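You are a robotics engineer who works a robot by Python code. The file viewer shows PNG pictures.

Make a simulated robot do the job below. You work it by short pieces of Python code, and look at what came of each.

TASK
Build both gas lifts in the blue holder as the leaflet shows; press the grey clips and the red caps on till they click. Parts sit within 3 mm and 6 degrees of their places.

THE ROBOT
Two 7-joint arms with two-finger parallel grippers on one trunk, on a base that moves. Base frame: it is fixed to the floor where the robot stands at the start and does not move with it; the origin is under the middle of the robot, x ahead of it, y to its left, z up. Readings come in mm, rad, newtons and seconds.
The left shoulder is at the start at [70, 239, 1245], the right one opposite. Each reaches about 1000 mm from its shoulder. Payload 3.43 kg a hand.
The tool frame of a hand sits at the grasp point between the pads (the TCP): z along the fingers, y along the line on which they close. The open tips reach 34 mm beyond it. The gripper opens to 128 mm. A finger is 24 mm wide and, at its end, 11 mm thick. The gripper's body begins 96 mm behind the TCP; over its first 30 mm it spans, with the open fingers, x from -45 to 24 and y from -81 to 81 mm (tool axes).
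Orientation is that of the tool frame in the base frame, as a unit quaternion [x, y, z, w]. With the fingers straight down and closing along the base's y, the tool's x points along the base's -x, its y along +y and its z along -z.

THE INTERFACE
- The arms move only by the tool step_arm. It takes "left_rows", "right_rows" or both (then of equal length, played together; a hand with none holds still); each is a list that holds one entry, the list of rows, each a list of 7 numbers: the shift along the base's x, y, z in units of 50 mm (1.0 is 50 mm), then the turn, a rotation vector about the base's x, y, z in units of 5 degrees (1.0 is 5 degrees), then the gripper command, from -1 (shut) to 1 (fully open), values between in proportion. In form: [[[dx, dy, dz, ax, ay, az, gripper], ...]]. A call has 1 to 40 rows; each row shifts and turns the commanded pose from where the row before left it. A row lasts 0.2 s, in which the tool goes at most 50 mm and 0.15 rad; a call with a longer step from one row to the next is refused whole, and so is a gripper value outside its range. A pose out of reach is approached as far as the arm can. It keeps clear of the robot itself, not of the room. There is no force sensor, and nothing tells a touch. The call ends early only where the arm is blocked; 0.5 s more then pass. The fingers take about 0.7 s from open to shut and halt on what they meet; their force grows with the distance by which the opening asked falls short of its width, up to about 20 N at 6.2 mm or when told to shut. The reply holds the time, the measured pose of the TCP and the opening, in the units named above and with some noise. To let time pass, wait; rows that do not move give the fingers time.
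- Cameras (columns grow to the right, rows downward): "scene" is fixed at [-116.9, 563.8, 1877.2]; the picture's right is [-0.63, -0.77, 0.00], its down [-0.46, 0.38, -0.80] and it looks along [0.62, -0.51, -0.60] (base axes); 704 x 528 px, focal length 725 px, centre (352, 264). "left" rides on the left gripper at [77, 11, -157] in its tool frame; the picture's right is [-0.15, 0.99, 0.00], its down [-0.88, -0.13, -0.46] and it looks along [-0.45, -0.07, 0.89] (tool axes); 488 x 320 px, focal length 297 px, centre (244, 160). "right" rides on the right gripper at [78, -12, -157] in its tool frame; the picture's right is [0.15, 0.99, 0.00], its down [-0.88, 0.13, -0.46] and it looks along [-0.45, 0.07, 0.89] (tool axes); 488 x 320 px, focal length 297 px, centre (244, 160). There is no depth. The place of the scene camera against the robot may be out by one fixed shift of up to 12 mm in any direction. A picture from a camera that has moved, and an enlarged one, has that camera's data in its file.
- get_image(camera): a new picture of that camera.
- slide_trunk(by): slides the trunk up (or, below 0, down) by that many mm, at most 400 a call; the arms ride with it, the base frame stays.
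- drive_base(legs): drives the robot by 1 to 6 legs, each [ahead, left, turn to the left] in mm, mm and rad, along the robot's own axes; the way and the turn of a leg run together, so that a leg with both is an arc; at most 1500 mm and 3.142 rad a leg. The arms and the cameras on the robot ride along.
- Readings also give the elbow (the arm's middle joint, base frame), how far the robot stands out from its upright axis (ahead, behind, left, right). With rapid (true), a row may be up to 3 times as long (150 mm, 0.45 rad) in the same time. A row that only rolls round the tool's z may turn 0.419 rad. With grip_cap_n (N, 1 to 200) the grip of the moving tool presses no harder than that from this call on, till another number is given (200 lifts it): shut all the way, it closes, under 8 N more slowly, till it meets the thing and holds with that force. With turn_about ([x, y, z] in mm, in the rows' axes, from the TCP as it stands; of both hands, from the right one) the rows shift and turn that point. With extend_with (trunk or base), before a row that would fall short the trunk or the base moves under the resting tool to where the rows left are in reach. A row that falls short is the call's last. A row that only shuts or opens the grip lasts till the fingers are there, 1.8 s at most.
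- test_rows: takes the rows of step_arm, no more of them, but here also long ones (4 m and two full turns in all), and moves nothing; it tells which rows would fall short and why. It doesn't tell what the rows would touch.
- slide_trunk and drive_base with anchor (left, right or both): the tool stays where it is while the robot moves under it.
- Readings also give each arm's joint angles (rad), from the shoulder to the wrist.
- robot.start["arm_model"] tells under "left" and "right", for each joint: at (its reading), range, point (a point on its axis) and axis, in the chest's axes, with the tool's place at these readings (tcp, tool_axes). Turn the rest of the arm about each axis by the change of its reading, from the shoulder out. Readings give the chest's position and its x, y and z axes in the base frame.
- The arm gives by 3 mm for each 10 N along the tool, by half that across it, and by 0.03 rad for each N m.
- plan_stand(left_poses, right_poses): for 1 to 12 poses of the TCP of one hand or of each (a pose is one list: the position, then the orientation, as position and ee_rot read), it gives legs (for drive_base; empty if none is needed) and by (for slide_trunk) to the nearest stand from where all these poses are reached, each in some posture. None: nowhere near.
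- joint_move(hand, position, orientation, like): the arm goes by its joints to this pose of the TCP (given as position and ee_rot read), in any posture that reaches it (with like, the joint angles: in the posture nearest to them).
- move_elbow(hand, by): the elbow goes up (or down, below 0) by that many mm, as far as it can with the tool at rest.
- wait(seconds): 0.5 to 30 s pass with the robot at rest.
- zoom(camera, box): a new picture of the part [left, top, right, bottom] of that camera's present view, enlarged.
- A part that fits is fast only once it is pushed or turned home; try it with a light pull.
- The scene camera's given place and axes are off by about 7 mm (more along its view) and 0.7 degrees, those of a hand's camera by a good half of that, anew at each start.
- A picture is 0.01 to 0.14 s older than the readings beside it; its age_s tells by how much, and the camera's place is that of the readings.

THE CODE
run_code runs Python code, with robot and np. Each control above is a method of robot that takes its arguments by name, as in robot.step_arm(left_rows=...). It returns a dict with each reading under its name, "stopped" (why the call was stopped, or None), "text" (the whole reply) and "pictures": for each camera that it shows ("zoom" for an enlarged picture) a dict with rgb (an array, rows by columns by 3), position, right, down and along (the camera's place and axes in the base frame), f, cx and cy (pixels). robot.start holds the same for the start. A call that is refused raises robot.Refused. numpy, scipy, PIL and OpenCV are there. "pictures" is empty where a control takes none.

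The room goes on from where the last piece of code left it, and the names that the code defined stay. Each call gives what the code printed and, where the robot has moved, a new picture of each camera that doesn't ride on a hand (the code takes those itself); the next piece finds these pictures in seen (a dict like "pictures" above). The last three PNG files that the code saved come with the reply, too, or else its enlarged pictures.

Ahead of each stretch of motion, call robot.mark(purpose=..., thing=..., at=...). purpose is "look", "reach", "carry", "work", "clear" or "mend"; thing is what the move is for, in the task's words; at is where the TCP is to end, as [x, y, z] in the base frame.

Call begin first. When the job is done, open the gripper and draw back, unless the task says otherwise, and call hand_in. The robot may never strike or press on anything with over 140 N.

Request:
begin()

```text
The code runs in /workdir/runs/start0.
time: 0.0
left_position: [496.5, 164.2, 1173.0]
left_ee_rot: [-0.001, 1.0, 0.001, 0.0]
left_opening: 128.2
left_joint angles: [1.705, 0.661, -1.251, 2.054, -1.283, 1.869, -1.688]
left_elbow: [422.9, 476.5, 1304.9]
right_position: [443.8, -350.6, 1149.0]
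right_ee_rot: [0.0, 1.0, 0.0, -0.001]
right_opening: 128.2
right_joint angles: [1.442, 1.108, -0.946, 2.21, -1.3, 2.009, -1.998]
right_elbow: [287.8, -610.1, 1237.6]
trunk travel left (down, up): [-725.0, 215.0]
robot x, y, heading: [2.0, -1.7, 0.002]
stands out: [541.0, 299.0, 555.0, 694.0]
chest position: [4.6, -1.0, 1243.8]
chest axes: [[1.0, 0.0, -0.0037], [0.0, 1.0, 0.0007], [0.0037, -0.0007, 1.0]]
at 0 s; pictures: scene
```

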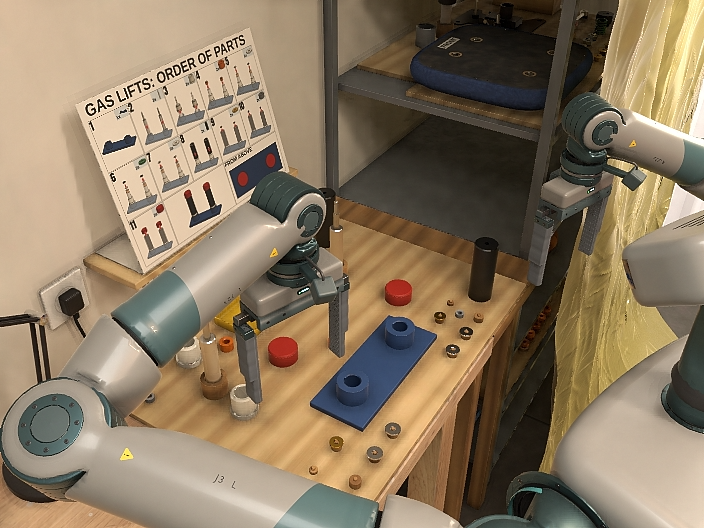

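```python
import numpy as np, json
from PIL import Image
print(robot.start.keys())
print(robot.start['text'])
print(robot.start['arm_model'])
z=robot.zoom(camera='scene',box=[70,20,300,280])
Image.fromarray(z['pictures']['zoom']['rgb']).save('leaf.png')
print(z['pictures']['zoom']['rgb'].shape)
for c in ['left','right']:
    r=robot.get_image(camera=c)
    p=r['pictures'][c]
    print({k:v for k,v in p.items() if k!='rgb'})
    Image.fromarray(p['rgb']).resize((976,640),Image.LANCZOS).save(c+'.png')
```

```text
dict_keys(['stopped', 'text', 'time', 'left_position', 'left_ee_rot', 'left_opening', 'left_joint angles', 'left_elbow', 'right_position', 'right_ee_rot', 'right_opening', 'right_joint angles', 'right_elbow', 'trunk travel left (down, up)', 'robot x, y, heading', 'stands out', 'chest position', 'chest axes', 'pictures', 'arm_model'])
time: 0.0
left_position: [496.5, 164.2, 1173.0]
left_ee_rot: [-0.001, 1.0, 0.001, 0.0]
left_opening: 128.2
left_joint angles: [1.705, 0.661, -1.251, 2.054, -1.283, 1.869, -1.688]
left_elbow: [422.9, 476.5, 1304.9]
right_position: [443.8, -350.6, 1149.0]
right_ee_rot: [0.0, 1.0, 0.0, -0.001]
right_opening: 128.2
right_joint angles: [1.442, 1.108, -0.946, 2.21, -1.3, 2.009, -1.998]
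right_elbow: [287.8, -610.1, 1237.6]
trunk travel left (down, up): [-725.0, 215.0]
robot x, y, heading: [2.0, -1.7, 0.002]
stands out: [541.0, 299.0, 555.0, 694.0]
chest position: [4.6, -1.0, 1243.8]
chest axes: [[1.0, 0.0, -0.0037], [0.0, 1.0, 0.0007], [0.0037, -0.0007, 1.0]]
{'left': {'at': [1.70554, 0.66078, -1.25175, 2.05355, -1.28247, 1.87012, -1.68756], 'range': [[-1.15192, 2.96706], [-0.40143, 2.56563], [-2.56563, 2.56563], [0.03491, 2.51327], [-2.86234, 2.86234], [-2.00713, 2.00713], [-3.00197, 3.00197]], 'point': [[65.4, 164.2, 0.5], [65.4, 240.3, 0.4], [165.9, 319.2, 14.4], [417.9, 478.8, 59.7], [460.4, 383.0, 100.7], [485.6, 165.9, 168.6], [485.9, 165.8, 113.6]], 'axis': [[0.0, -1.0, 0.0007], [-0.1379, 0.0007, 0.9904], [-0.782, -0.6138, -0.1085], [0.3217, -0.2483, -0.9137], [-0.1099, 0.9487, -0.2965], [0.9931, 0.1171, 0.0065], [-0.0067, 0.001, 1.0]], 'slides': [False, False, False, False, False, False, False], 'tcp': [487.1, 165.6, -67.4], 'tool_axes': [[-1.0, -0.0006, -0.0067], [-0.0005, 1.0, -0.001], [0.0067, -0.001, -1.0]]}, 'right': {'at': [1.44164, 1.10794, -0.94527, 2.20924, -1.30027, 2.00922, -1.9984], 'range': [[-1.15192, 2.96706], [-0.40143, 2.56563], [-2.56563, 2.56563], [0.03491, 2.51327], [-2.86234, 2.86234], [-2.00713, 2.00713], [-3.00197, 3.00197]], 'point': [[65.4, -162.4, 0.7], [65.4, -238.6, 0.8], [122.4, -353.5, -6.3], [281.1, -610.0, -6.9], [348.3, -537.7, 47.1], [433.6, -349.0, 144.6], [434.0, -349.1, 89.6]], 'axis': [[0.0, -1.0, 0.0007], [-0.1252, -0.0007, -0.9921], [0.4431, -0.8948, -0.0553], [-0.4182, -0.2608, 0.8701], [0.3728, 0.8242, 0.4263], [-0.91, 0.4146, -0.006], [0.0063, -0.0007, -1.0]], 'slides': [False, False, False, False, False, False, False], 'tcp': [435.1, -349.2, -91.4], 'tool_axes': [[-1.0, 0.0, -0.0063], [0.0, 1.0, -0.0007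], [0.0063, -0.0007, -1.0]]}}
(528, 704, 3)
{'position': array([ 418.8,  175.3, 1330.8]), 'right': array([1.469e-01, 9.892e-01, 5.000e-04]), 'down': array([ 0.8806, -0.1309,  0.4553]), 'along': array([ 0.4505, -0.0664, -0.8903]), 'f': 296.8, 'cx': 244.0, 'cy': 160.0, 'age_s': 0.027}
{'position': array([ 366.1, -362.5, 1305.7]), 'right': array([-0.146 ,  0.9893,  0.0027]), 'down': array([0.8811, 0.1288, 0.4551]), 'along': array([ 0.4499,  0.0687, -0.8904]), 'f': 296.8, 'cx': 244.0, 'cy': 160.0, 'age_s': 0.053}
at 0 s; pictures: leaf.png, left.png, right.png
```

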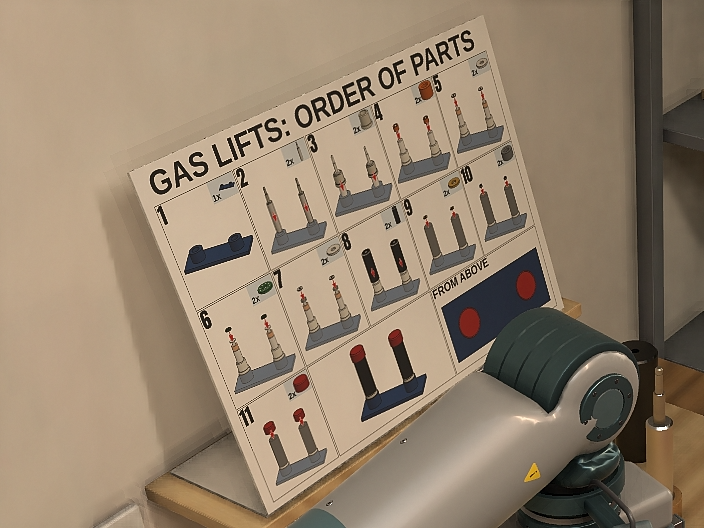

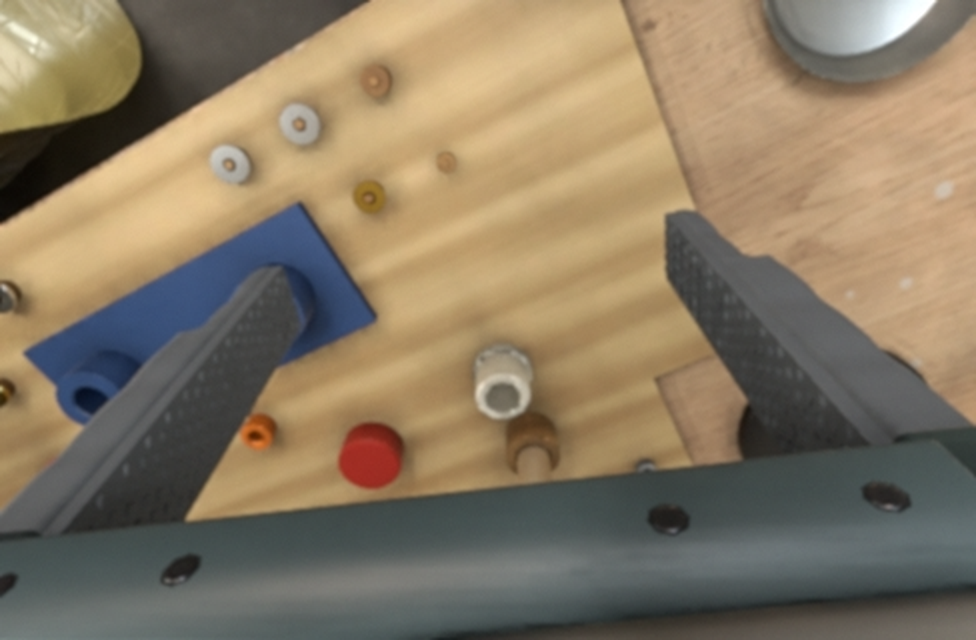

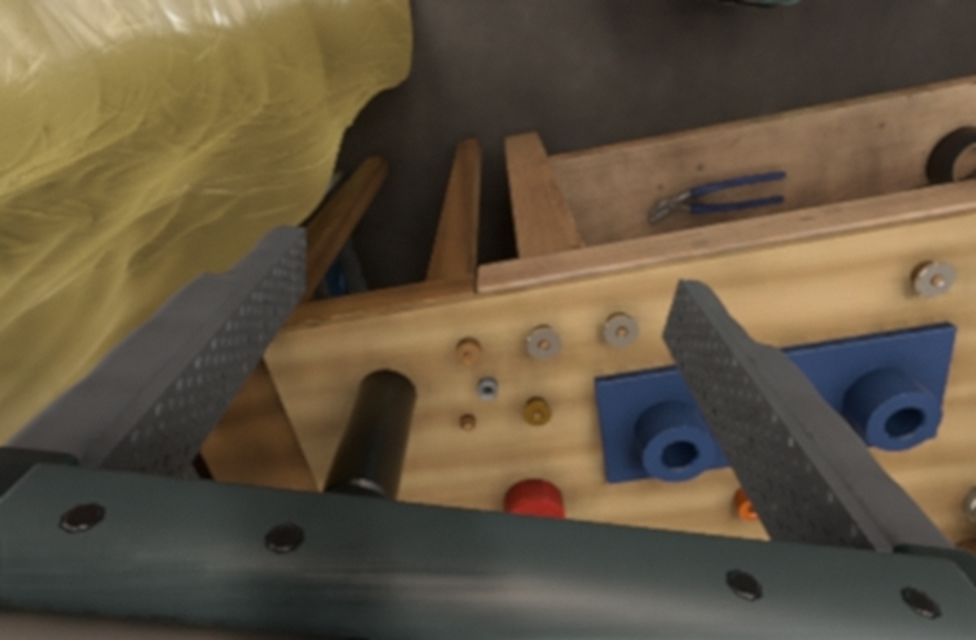

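```python
def zm(cam,box,name,scale=1):
    z=robot.zoom(camera=cam,box=box)
    p=z['pictures']['zoom']
    im=Image.fromarray(p['rgb'])
    if scale!=1: im=im.resize((int(im.width*scale),int(im.height*scale)),Image.LANCZOS)
    im.save(name+'.png')
    return p
zm('scene',[80,85,200,175],'a',1.6)
zm('scene',[165,40,285,130],'b',1.6)
zm('scene',[95,150,215,240],'c',1.6)
```

```text
at 0 s; pictures: a.png, b.png, c.png
```

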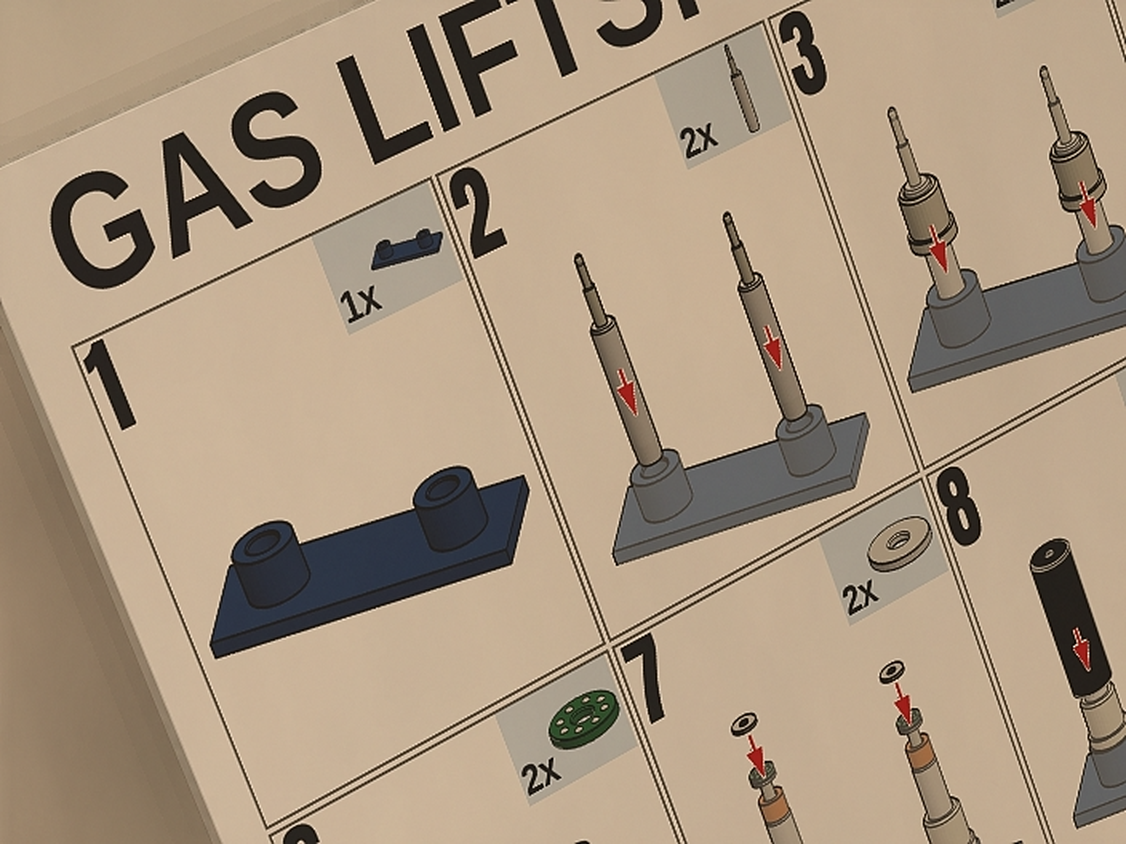

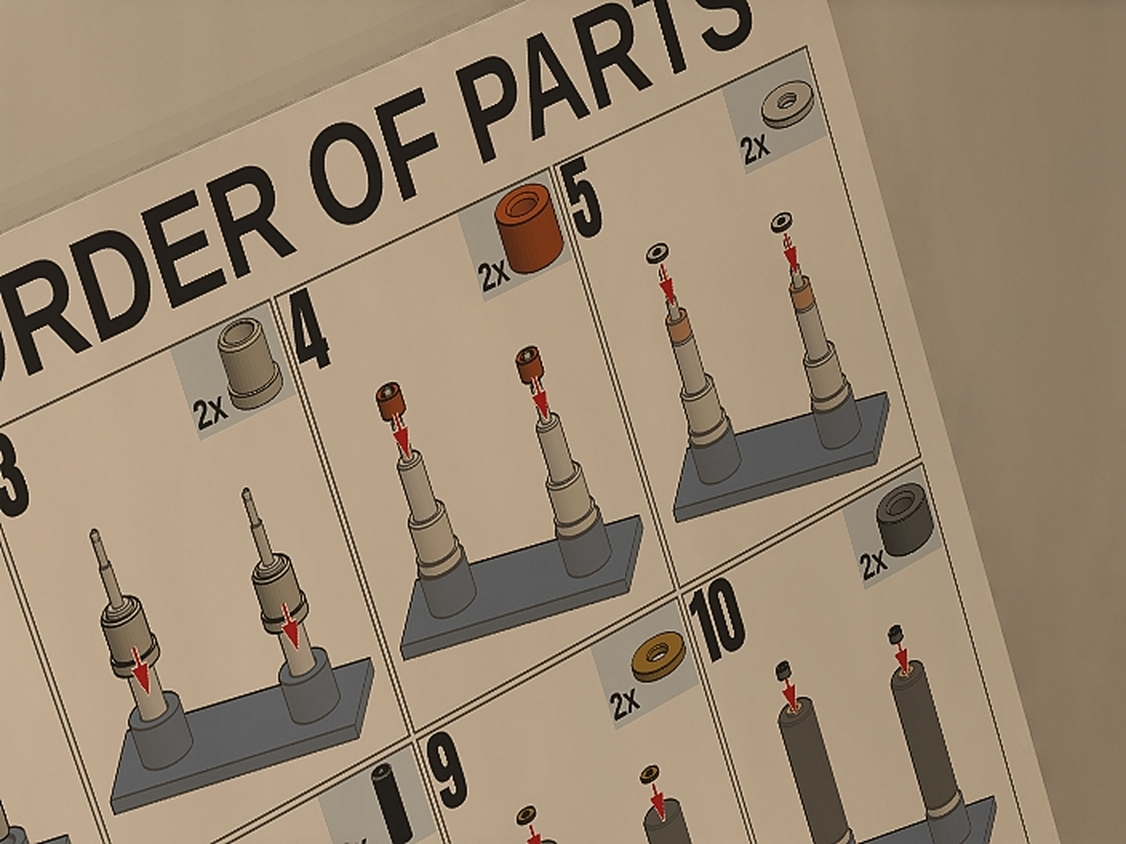

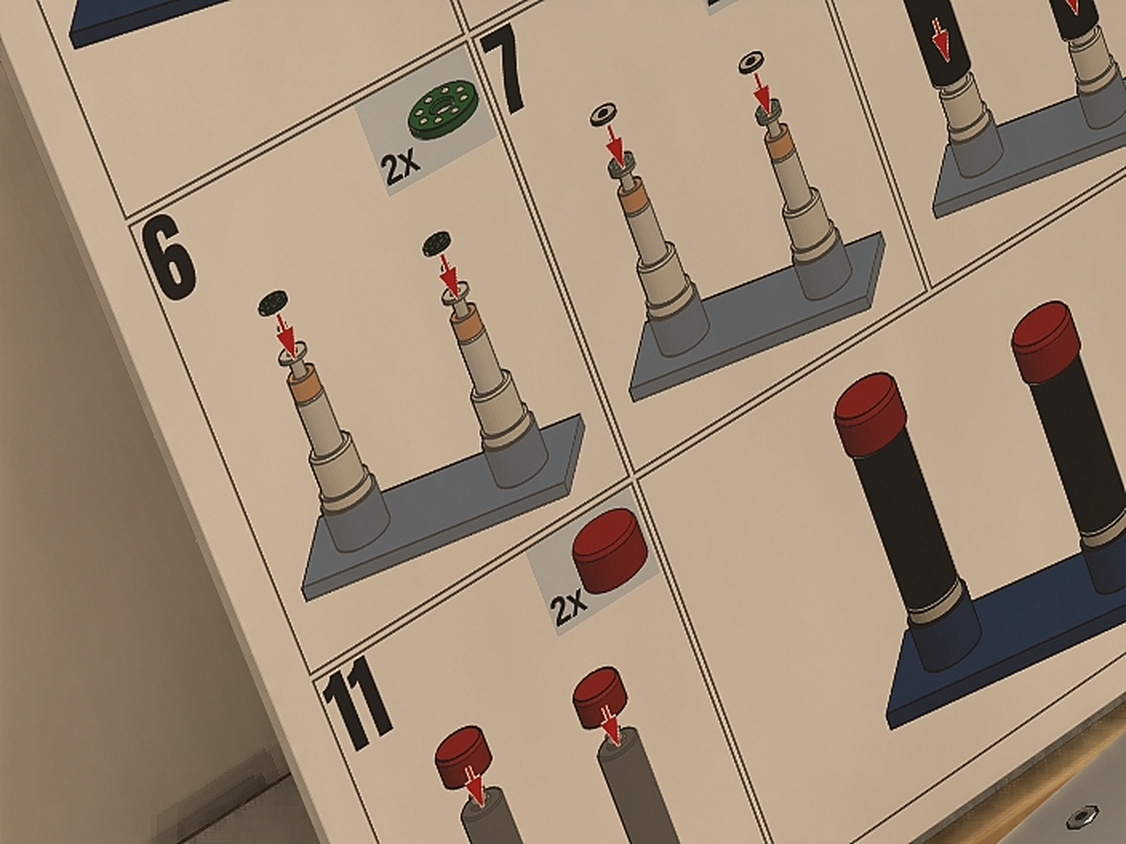

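```python
zm('scene',[175,100,295,190],'a',1.6)
zm('scene',[120,185,240,275],'b',1.6)
zm('scene',[130,270,330,440],'c',1.6)
```

```text
at 0 s; pictures: a.png, b.png, c.png
```

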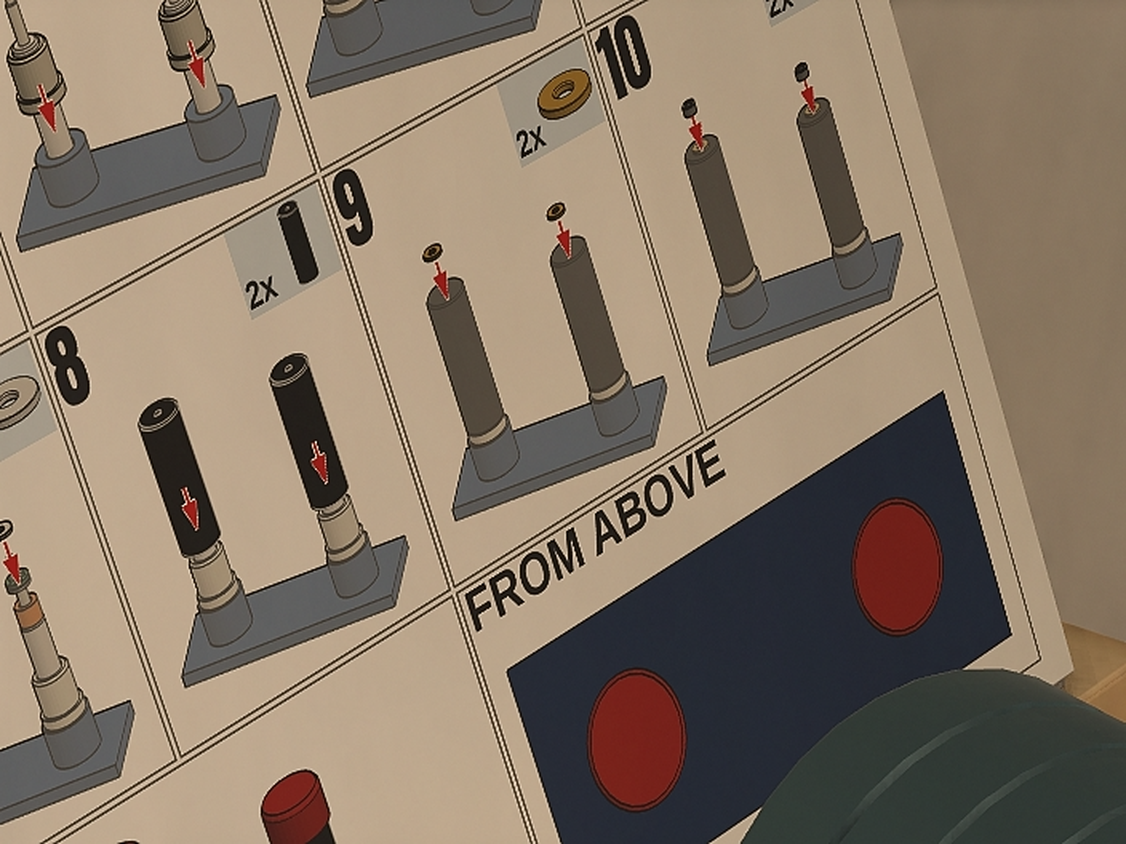

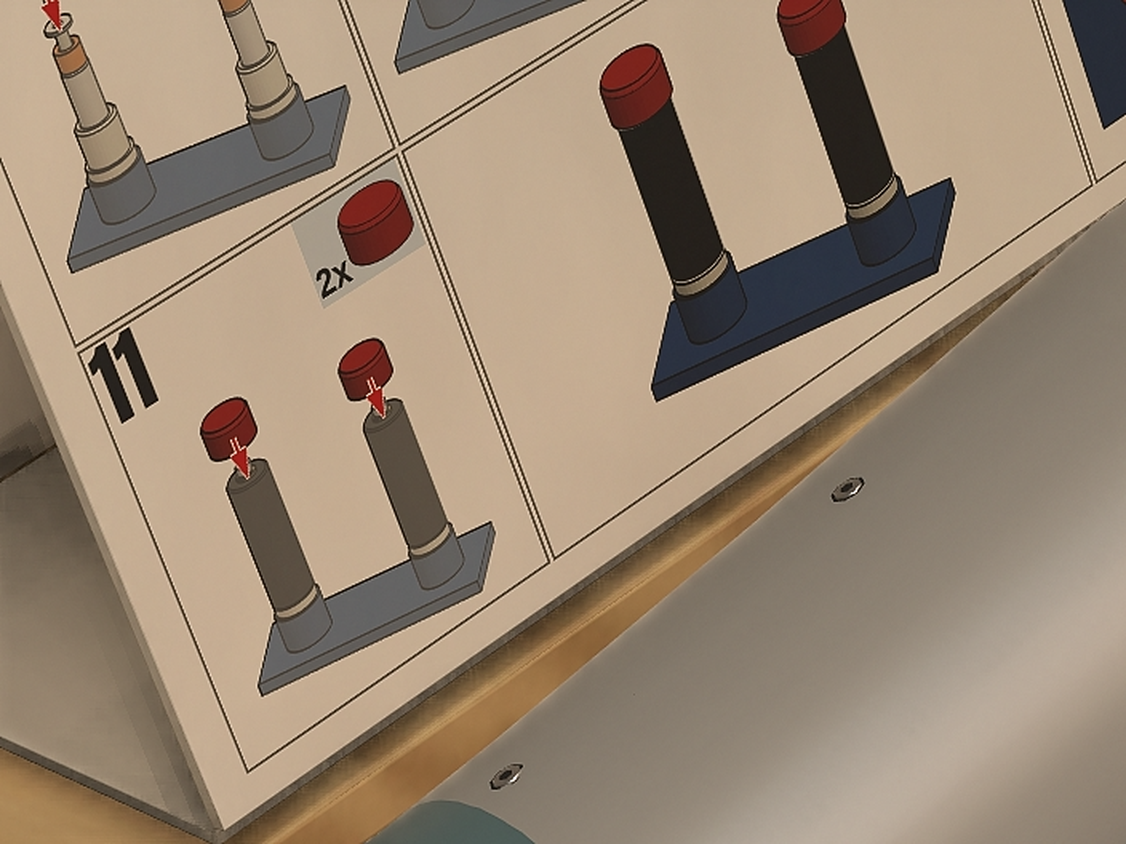

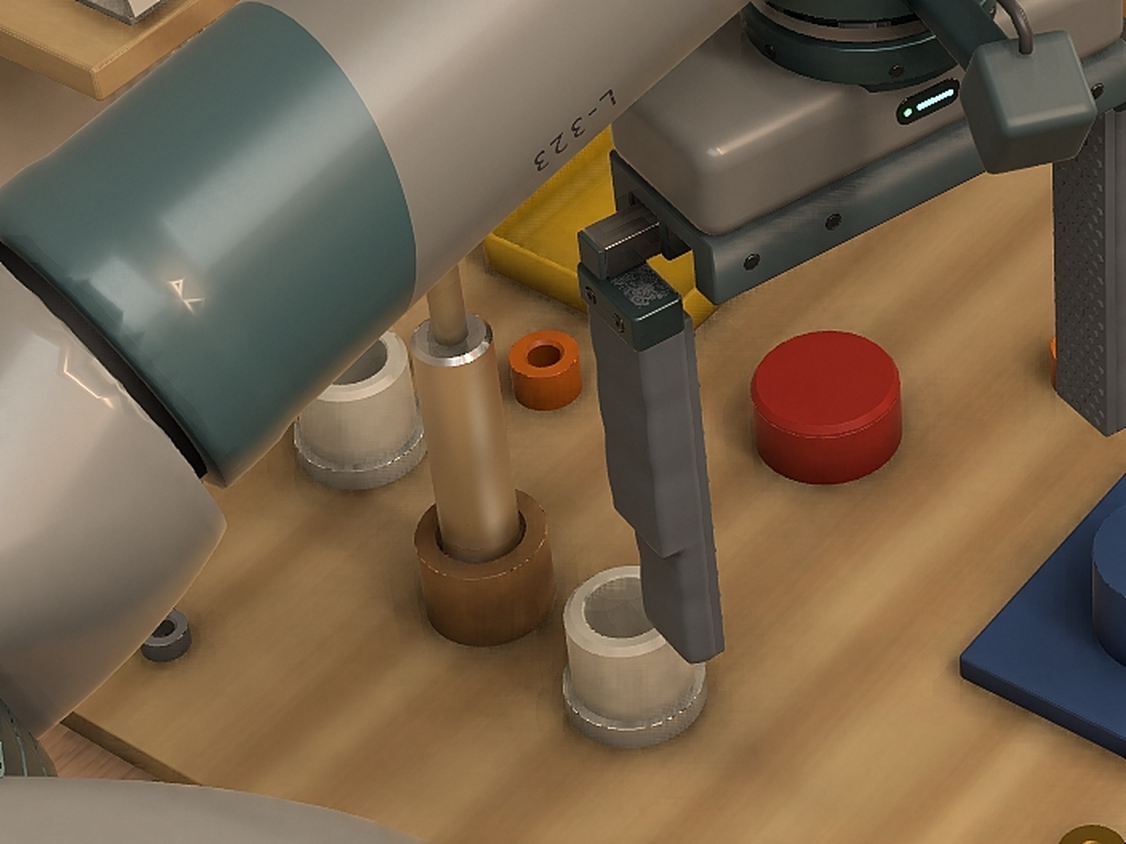

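```python
zm('scene',[290,400,430,505],'a',1.6)
zm('scene',[410,270,530,365],'b',1.6)
zm('scene',[290,175,450,300],'c',1.6)
```

```text
at 0 s; pictures: a.png, b.png, c.png
```

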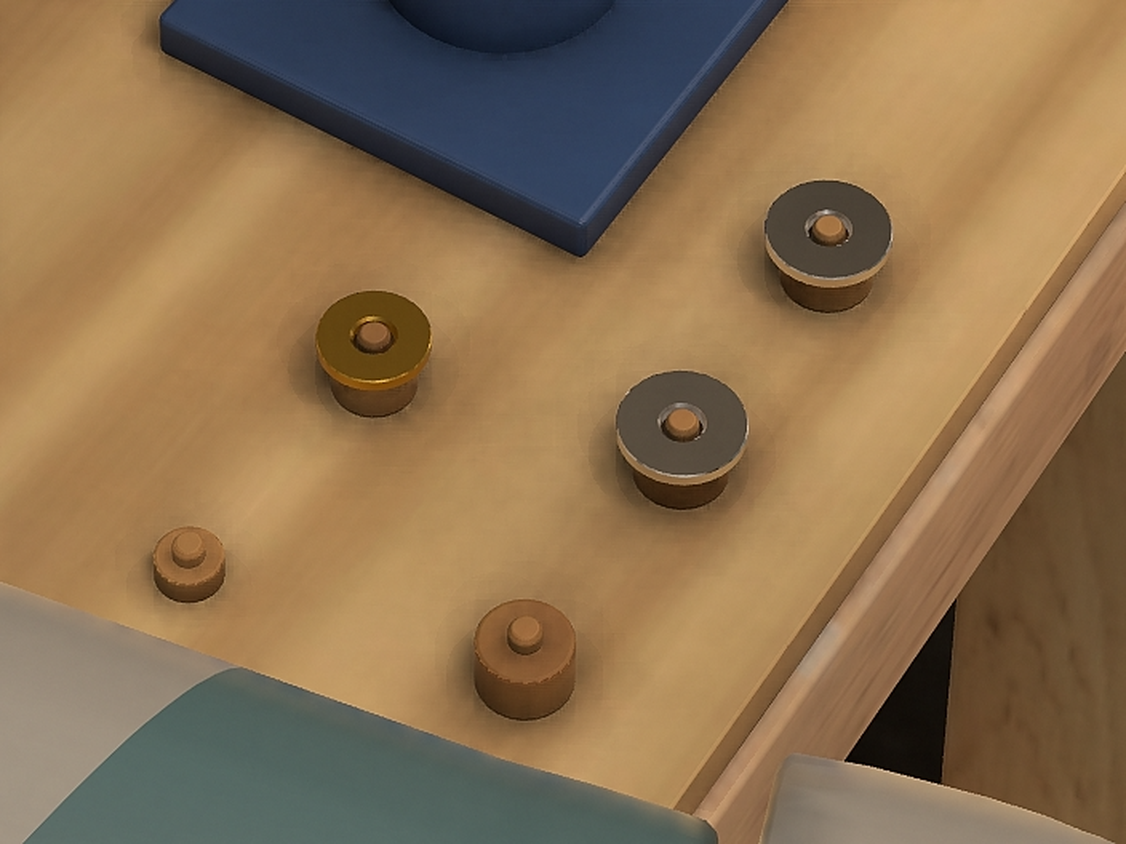

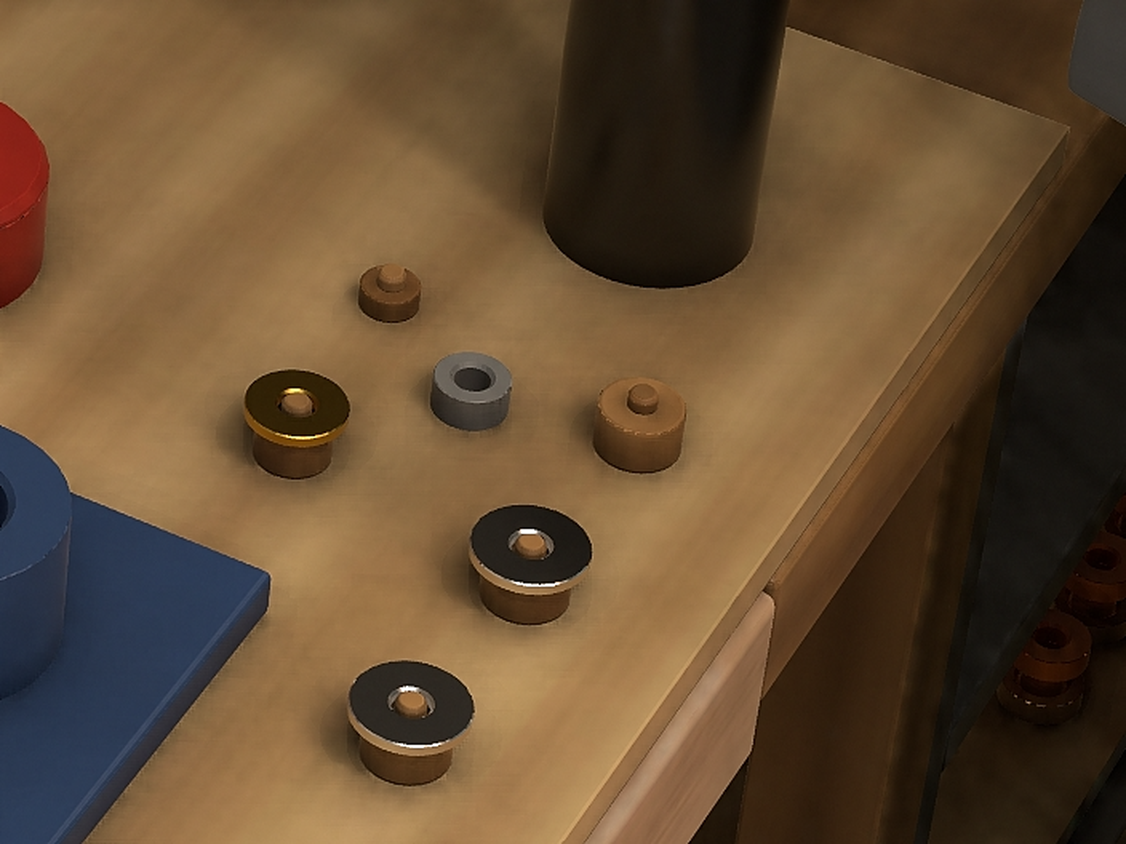

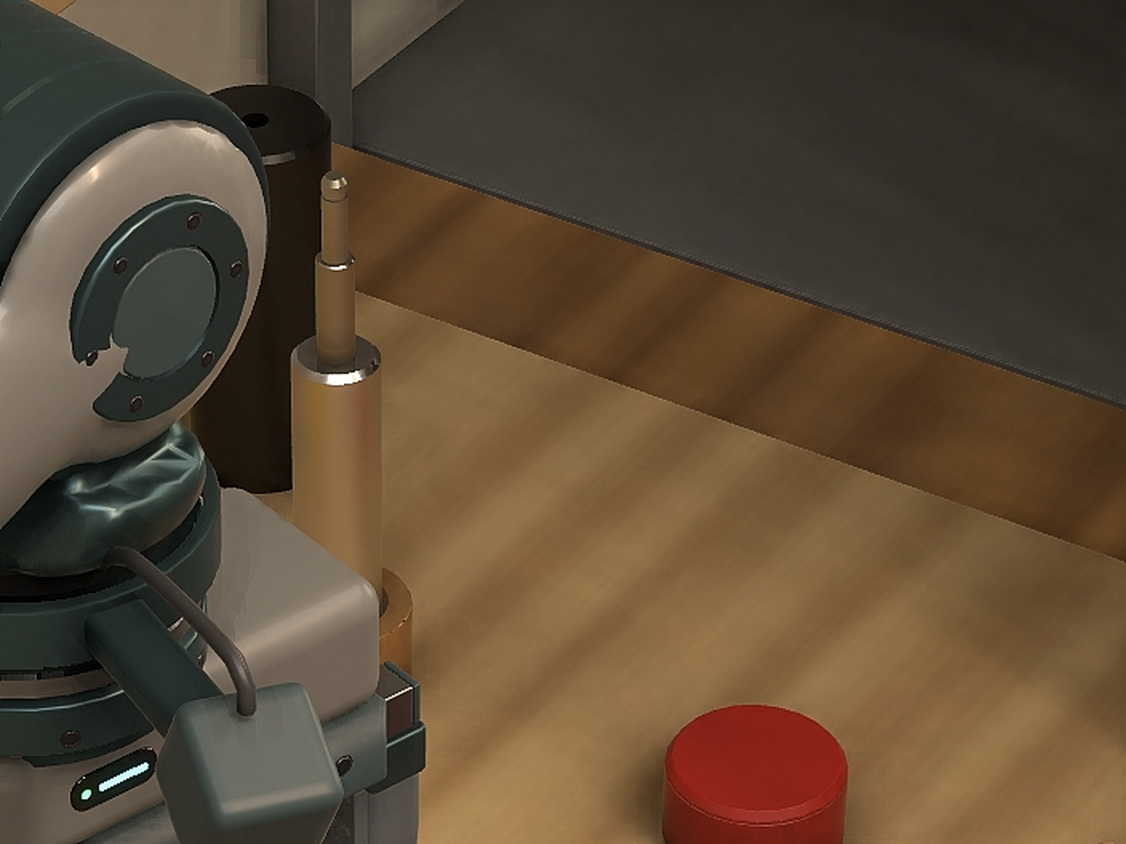

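```python
p=zm('left',[70,10,270,140],'a',2)
print({k:v for k,v in p.items() if k!='rgb'}, p['rgb'].shape)
p=zm('left',[170,140,370,270],'b',2)
p=zm('right',[160,140,360,270],'c',2)
print({k:v for k,v in robot.start['pictures']['scene'].items() if k!='rgb'})
```

```text
{'position': array([ 418.8,  175.3, 1330.8]), 'right': array([1.469e-01, 9.892e-01, 5.000e-04]), 'down': array([ 0.8806, -0.1309,  0.4553]), 'along': array([ 0.4505, -0.0664, -0.8903]), 'f': 724.2, 'cx': 424.6, 'cy': 367.4, 'age_s': 0.027} (320, 488, 3)
{'position': array([-116.9,  563.8, 1877.2]), 'right': array([-0.6347, -0.7728,  0.    ]), 'down': array([-0.463 ,  0.3803, -0.8006]), 'along': array([ 0.6187, -0.5082, -0.5992]), 'f': 725.3, 'cx': 352.0, 'cy': 264.0, 'age_s': 0.08}
at 0 s; pictures: a.png, b.png, c.png
```

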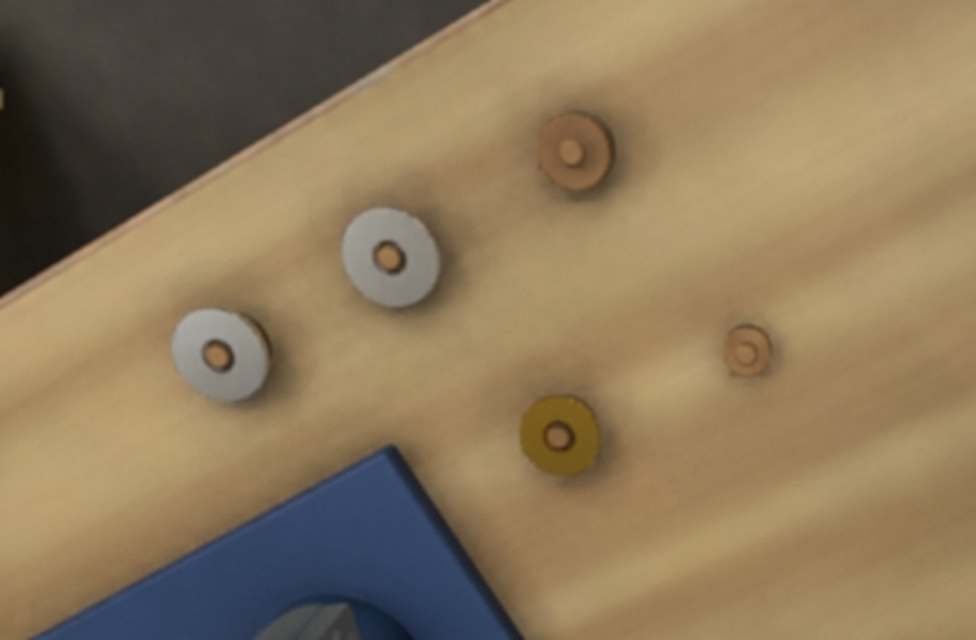

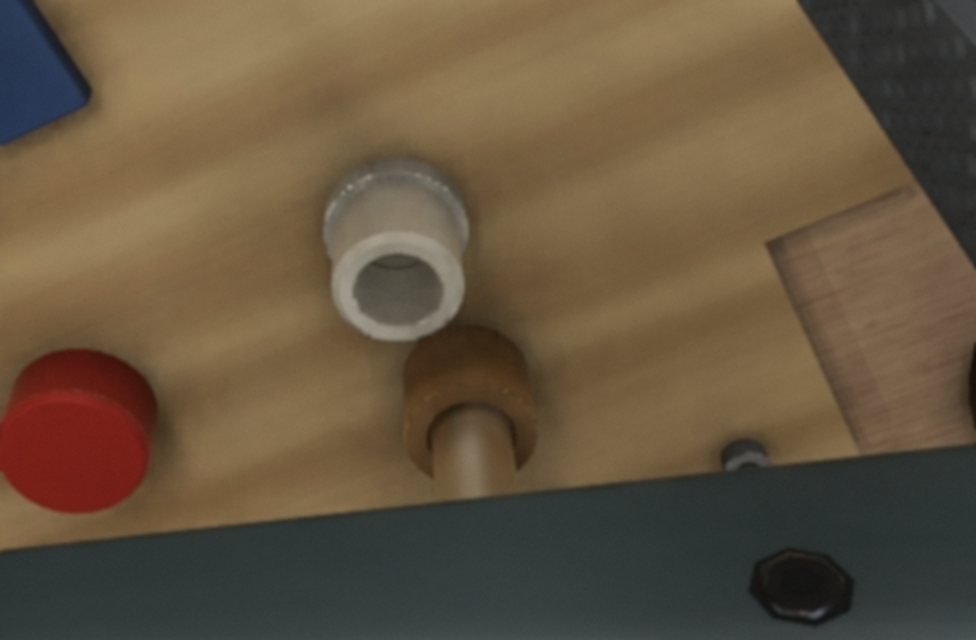

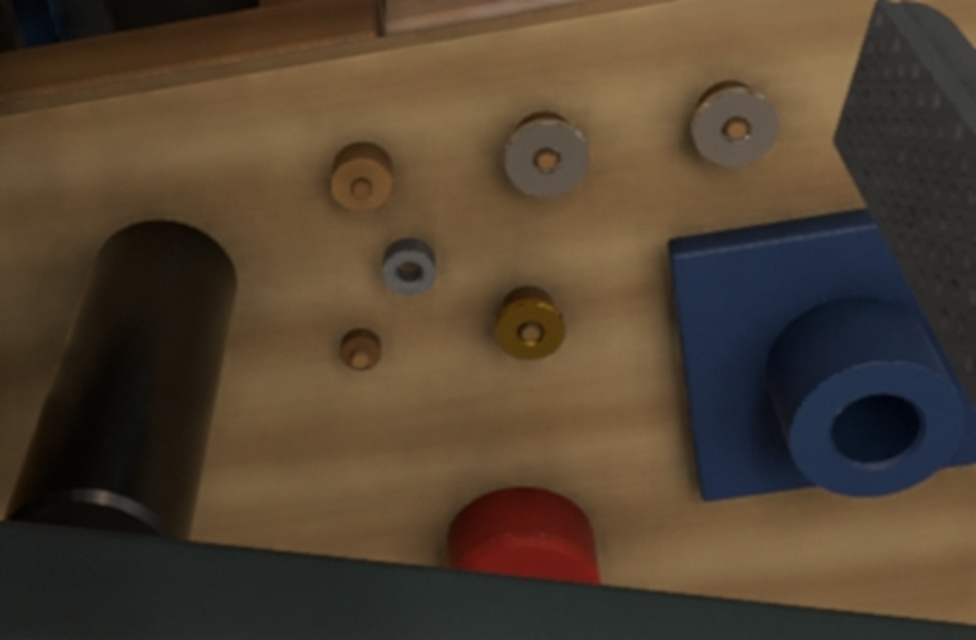

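```python
from scipy.spatial.transform import Rotation as Rot
from scipy.optimize import least_squares
import cv2
from PIL import ImageDraw
np.set_printoptions(precision=2,suppress=True,linewidth=160)
def Z(cam,box,name=None,scale=None):
    z=robot.zoom(camera=cam,box=[float(b) for b in box])
    p=dict(z['pictures']['zoom']); p['cam']=cam
    if scale is None: scale=1.6 if cam=='scene' else 2
    p['s']=scale
    if name:
        im=Image.fromarray(p['rgb']); im=im.resize((int(im.width*scale),int(im.height*scale)),Image.LANCZOS); im.save(name+'.png')
    return p
def ray(p,u,v,s=None):
    s=p.get('s',1) if s is None else s
    d=p['along']+p['right']*((u/s-p['cx'])/p['f'])+p['down']*((v/s-p['cy'])/p['f'])
    return np.array(p['position'],float),d/np.linalg.norm(d)
def proj(p,X,s=None):
    s=p.get('s',1) if s is None else s
    d=np.asarray(X,float)-p['position']
    z=d@p['along']
    return np.stack([(d@p['right'])/z*p['f']+p['cx'],(d@p['down'])/z*p['f']+p['cy']],-1)*s
def tri(*rays):
    A=np.zeros((3,3));b=np.zeros(3)
    for o,d in rays:
        M=np.eye(3)-np.outer(d,d);A+=M;b+=M@o
    X=np.linalg.solve(A,b)
    return X,[round(float(np.linalg.norm(np.cross(X-o,d))),2) for o,d in rays]
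def onz(r,z):
    o,d=r; return o+d*(z-o[2])/d[2]
sa=Z('scene',[290,400,430,505]); sb=Z('scene',[410,270,530,365]); sc=Z('scene',[290,175,450,300]); sd=Z('scene',[130,270,330,440])
la=Z('left',[70,10,270,140]); lb=Z('left',[170,140,370,270]); ra=Z('right',[160,140,360,270])
for n,a,b in [('wA1',(829,228),(217,355)),('wA2',(682,422),(388,258)),('brA',(373,335),(557,436)),('ssA',(189,544),(745,354)),('bsA',(526,631),(570,151)),('cornerA',(583,226),(388,448))]:
    print(n,tri(ray(sa,*a),ray(la,*b)))
for n,a,b in [('wB1',(411,702),(736,129)),('wB2',(531,544),(547,160)),('brB',(297,402),(531,332)),('ssB',(393,273),(359,359)),('bsB',(643,394),(361,189)),('clipB',(472,376),(409,271)),('cornerB',(268,574),(672,254))]:
    print(n,tri(ray(sb,*a),ray(ra,*b)))
print('cap',tri(ray(sd,826,380),ray(lb,74,455)))
print('sleeve',tri(ray(sd,628,609),ray(lb,398,286)))
Z('scene',[300,300,450,440],'a')
Z('right',[290,140,488,270],'b')
Z('left',[0,90,200,240],'c')
```

```text
wA1 (array([486.67, -25.55, 891.26]), [0.97, 0.97])
wA2 (array([467.21,  33.31, 891.44]), [0.91, 0.91])
brA (array([525.94,  69.35, 891.58]), [0.79, 0.79])
ssA (array([510.65, 130.33, 887.  ]), [0.45, 0.45])
bsA (array([446.63,  92.76, 892.95]), [0.86, 0.86])
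cornerA (array([522.  ,  15.38, 889.6 ]), [0.01, 0.01])
wB1 (array([ 553.49, -233.05,  912.24]), [6.06, 6.06])
wB2 (array([ 571.04, -288.69,  914.4 ]), [6.35, 6.35])
brB (array([ 635.46, -281.48,  916.28]), [5.14, 5.14])
ssB (array([ 657.1 , -335.25,  912.45]), [5.25, 5.25])
bsB (array([ 588.41, -343.94,  916.53]), [6.24, 6.24])
clipB (array([ 621.09, -323.94,  910.61]), [5.41, 5.41])
cornerB (array([ 603.47, -240.79,  909.37]), [5.18, 5.18])
cap (array([759.74,  16.99, 912.63]), [0.85, 0.85])
sleeve (array([694.58, 146.99, 925.91]), [0.18, 0.18])
at 0 s; pictures: a.png, b.png, c.png
```

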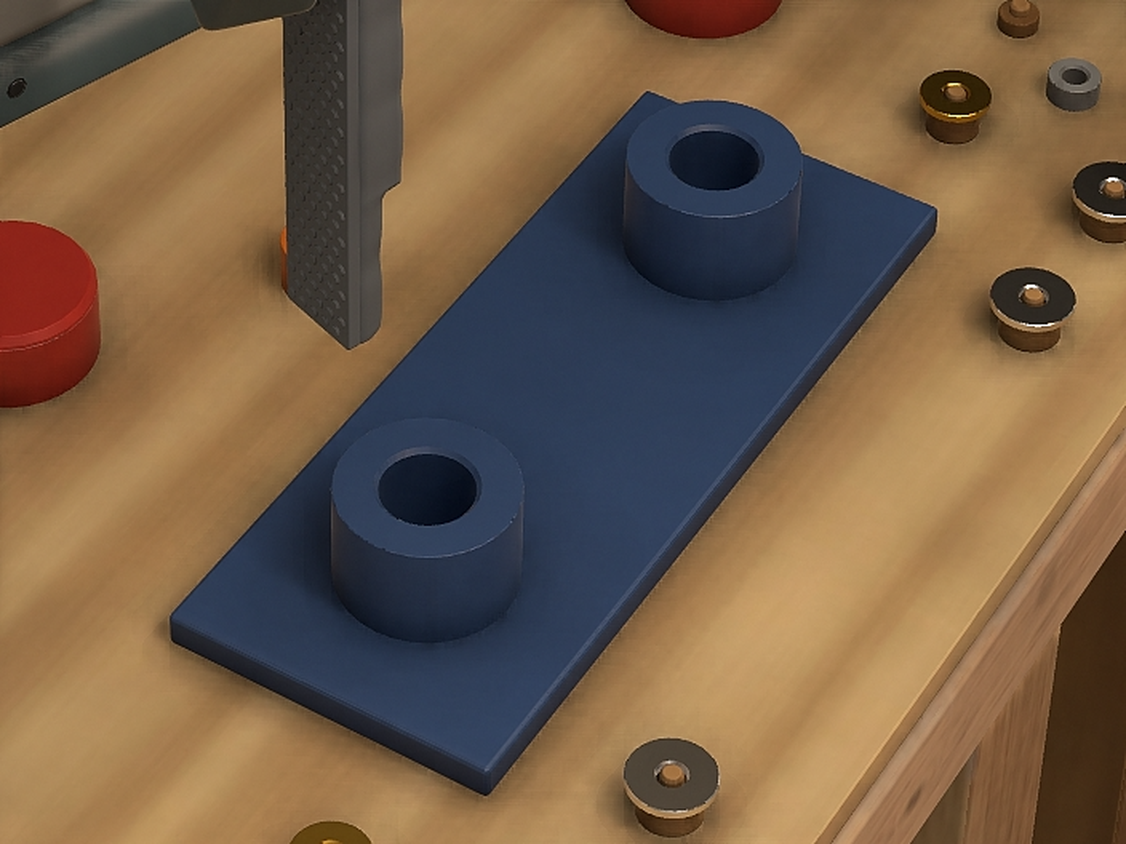

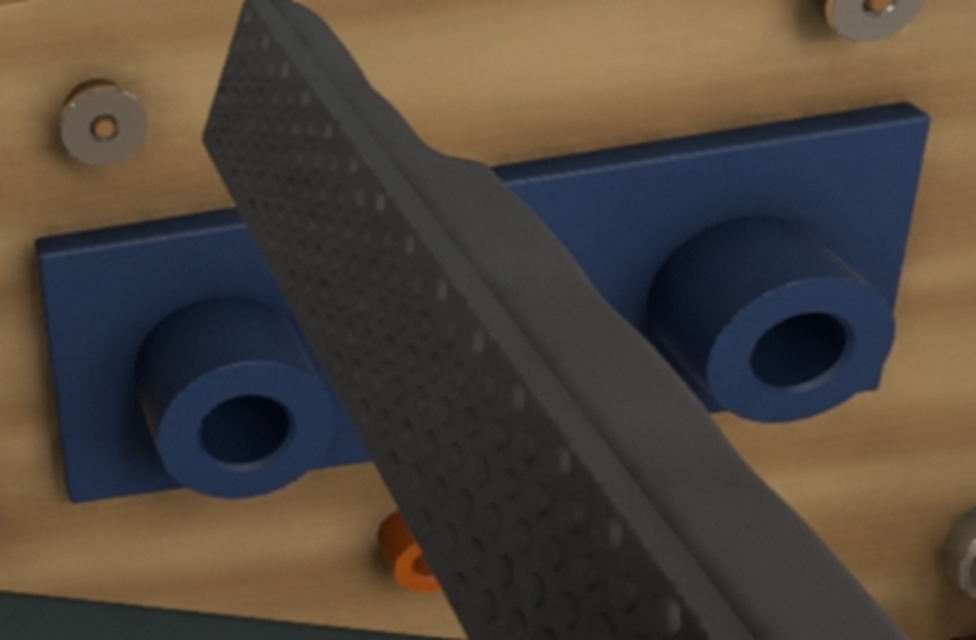

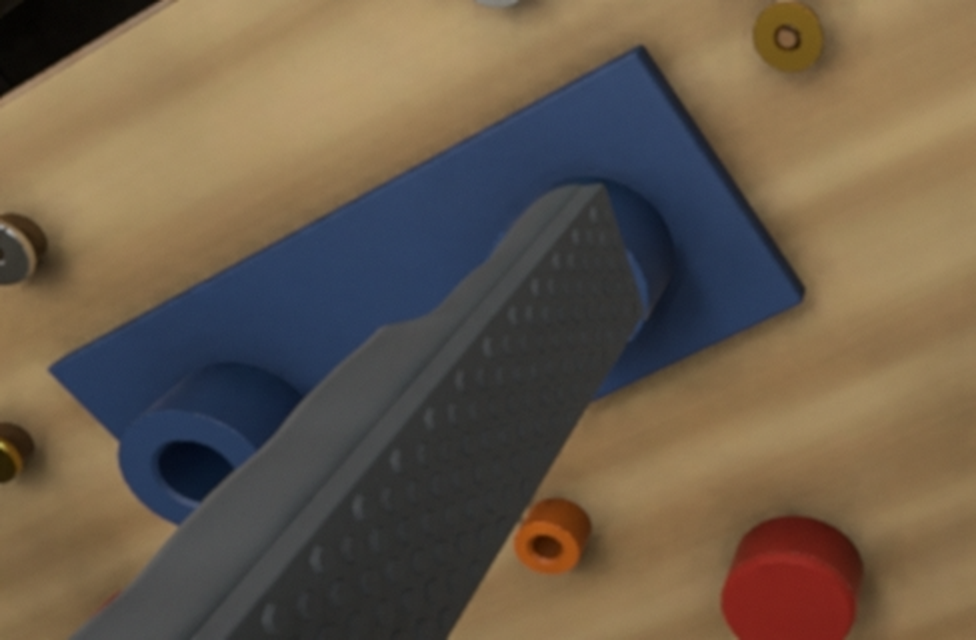

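```python
lf1=Z('left',[100,120,181.33,173.33],'a'); lf2=Z('left',[310,95,391.33,148.33],'b')
sf=Z('scene',[235,320,352.33,408],'c')
```

```text
at 0 s; pictures: a.png, b.png, c.png
```

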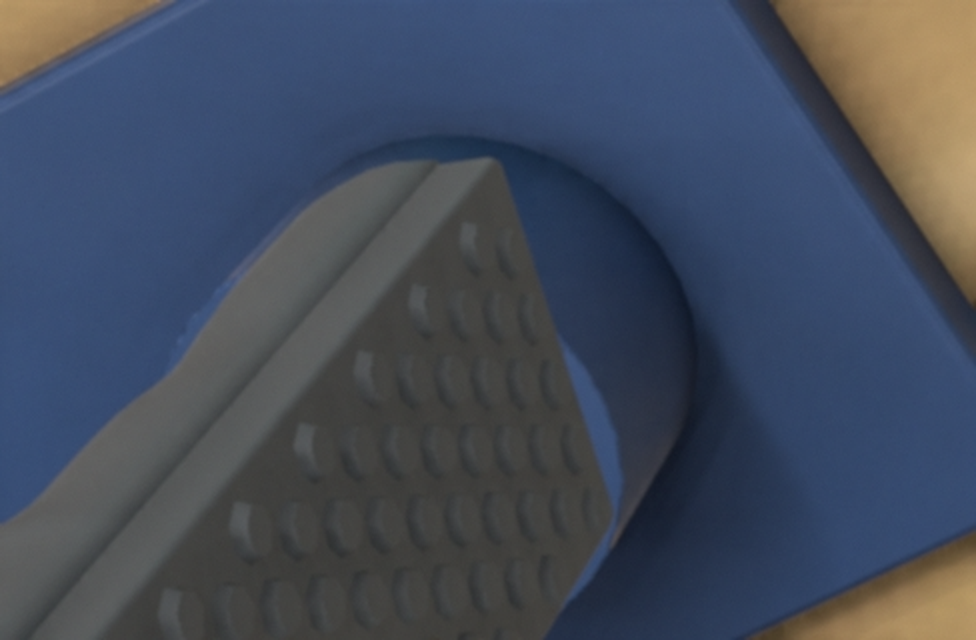

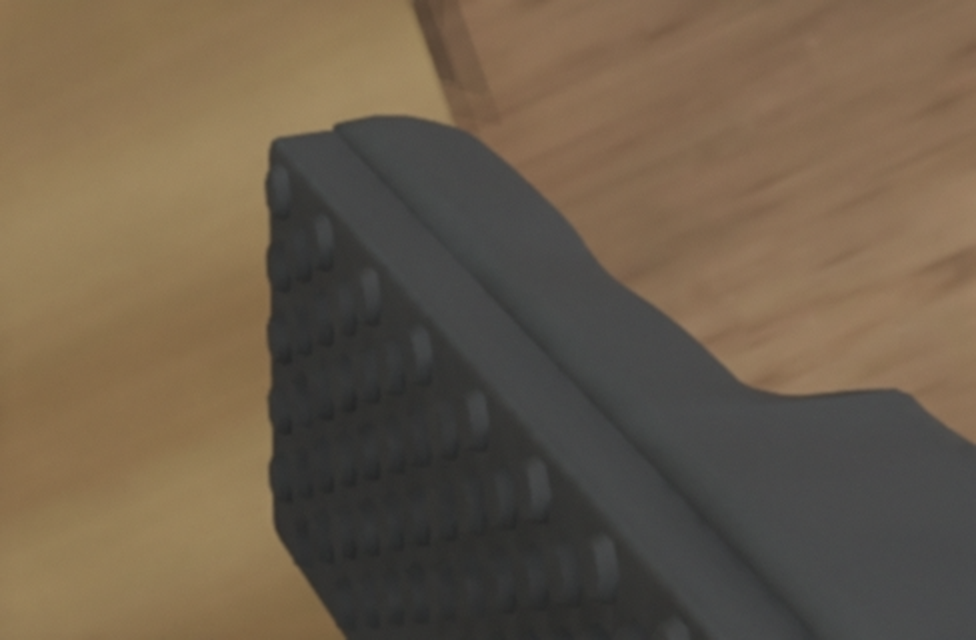

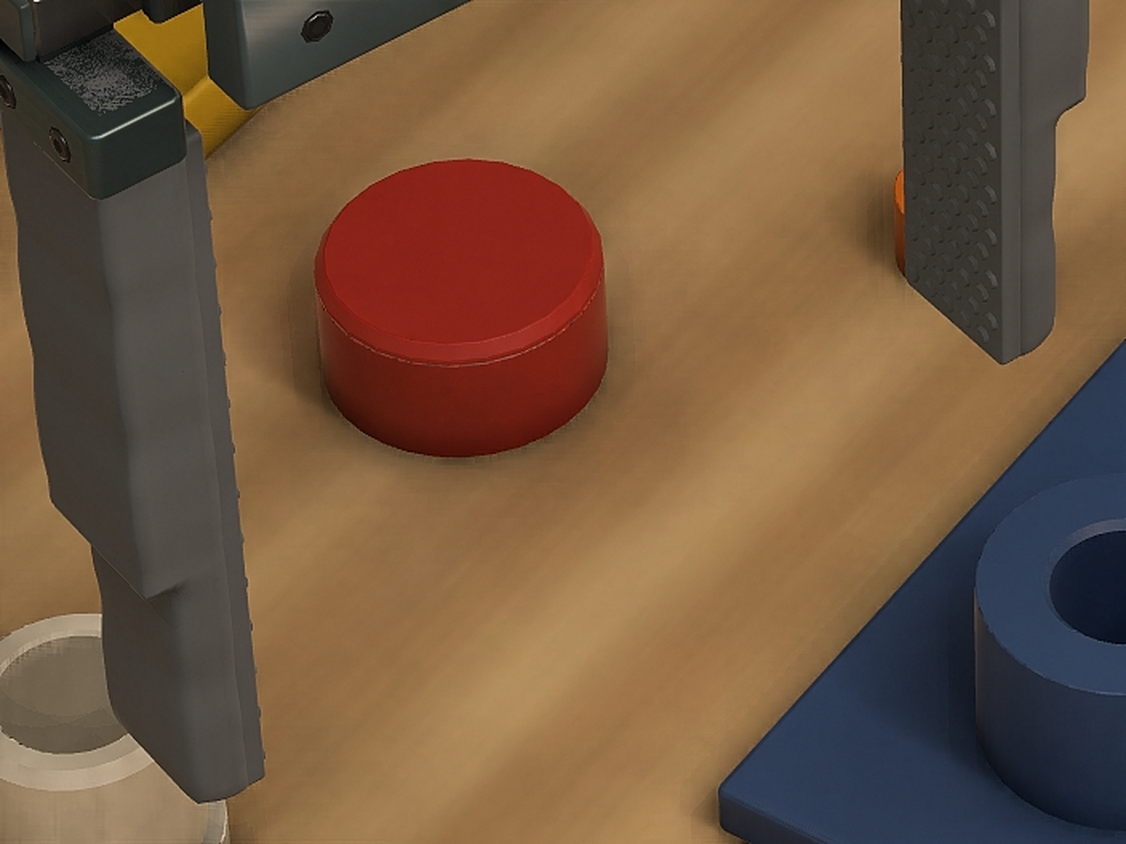

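```python
rf1=Z('right',[100,105,181.33,158.33],'a'); rf2=Z('right',[310,130,391.33,183.33],'b')
sf2=Z('scene',[505,210,622.33,298],'c')
```

```text
at 0 s; pictures: a.png, b.png, c.png
```

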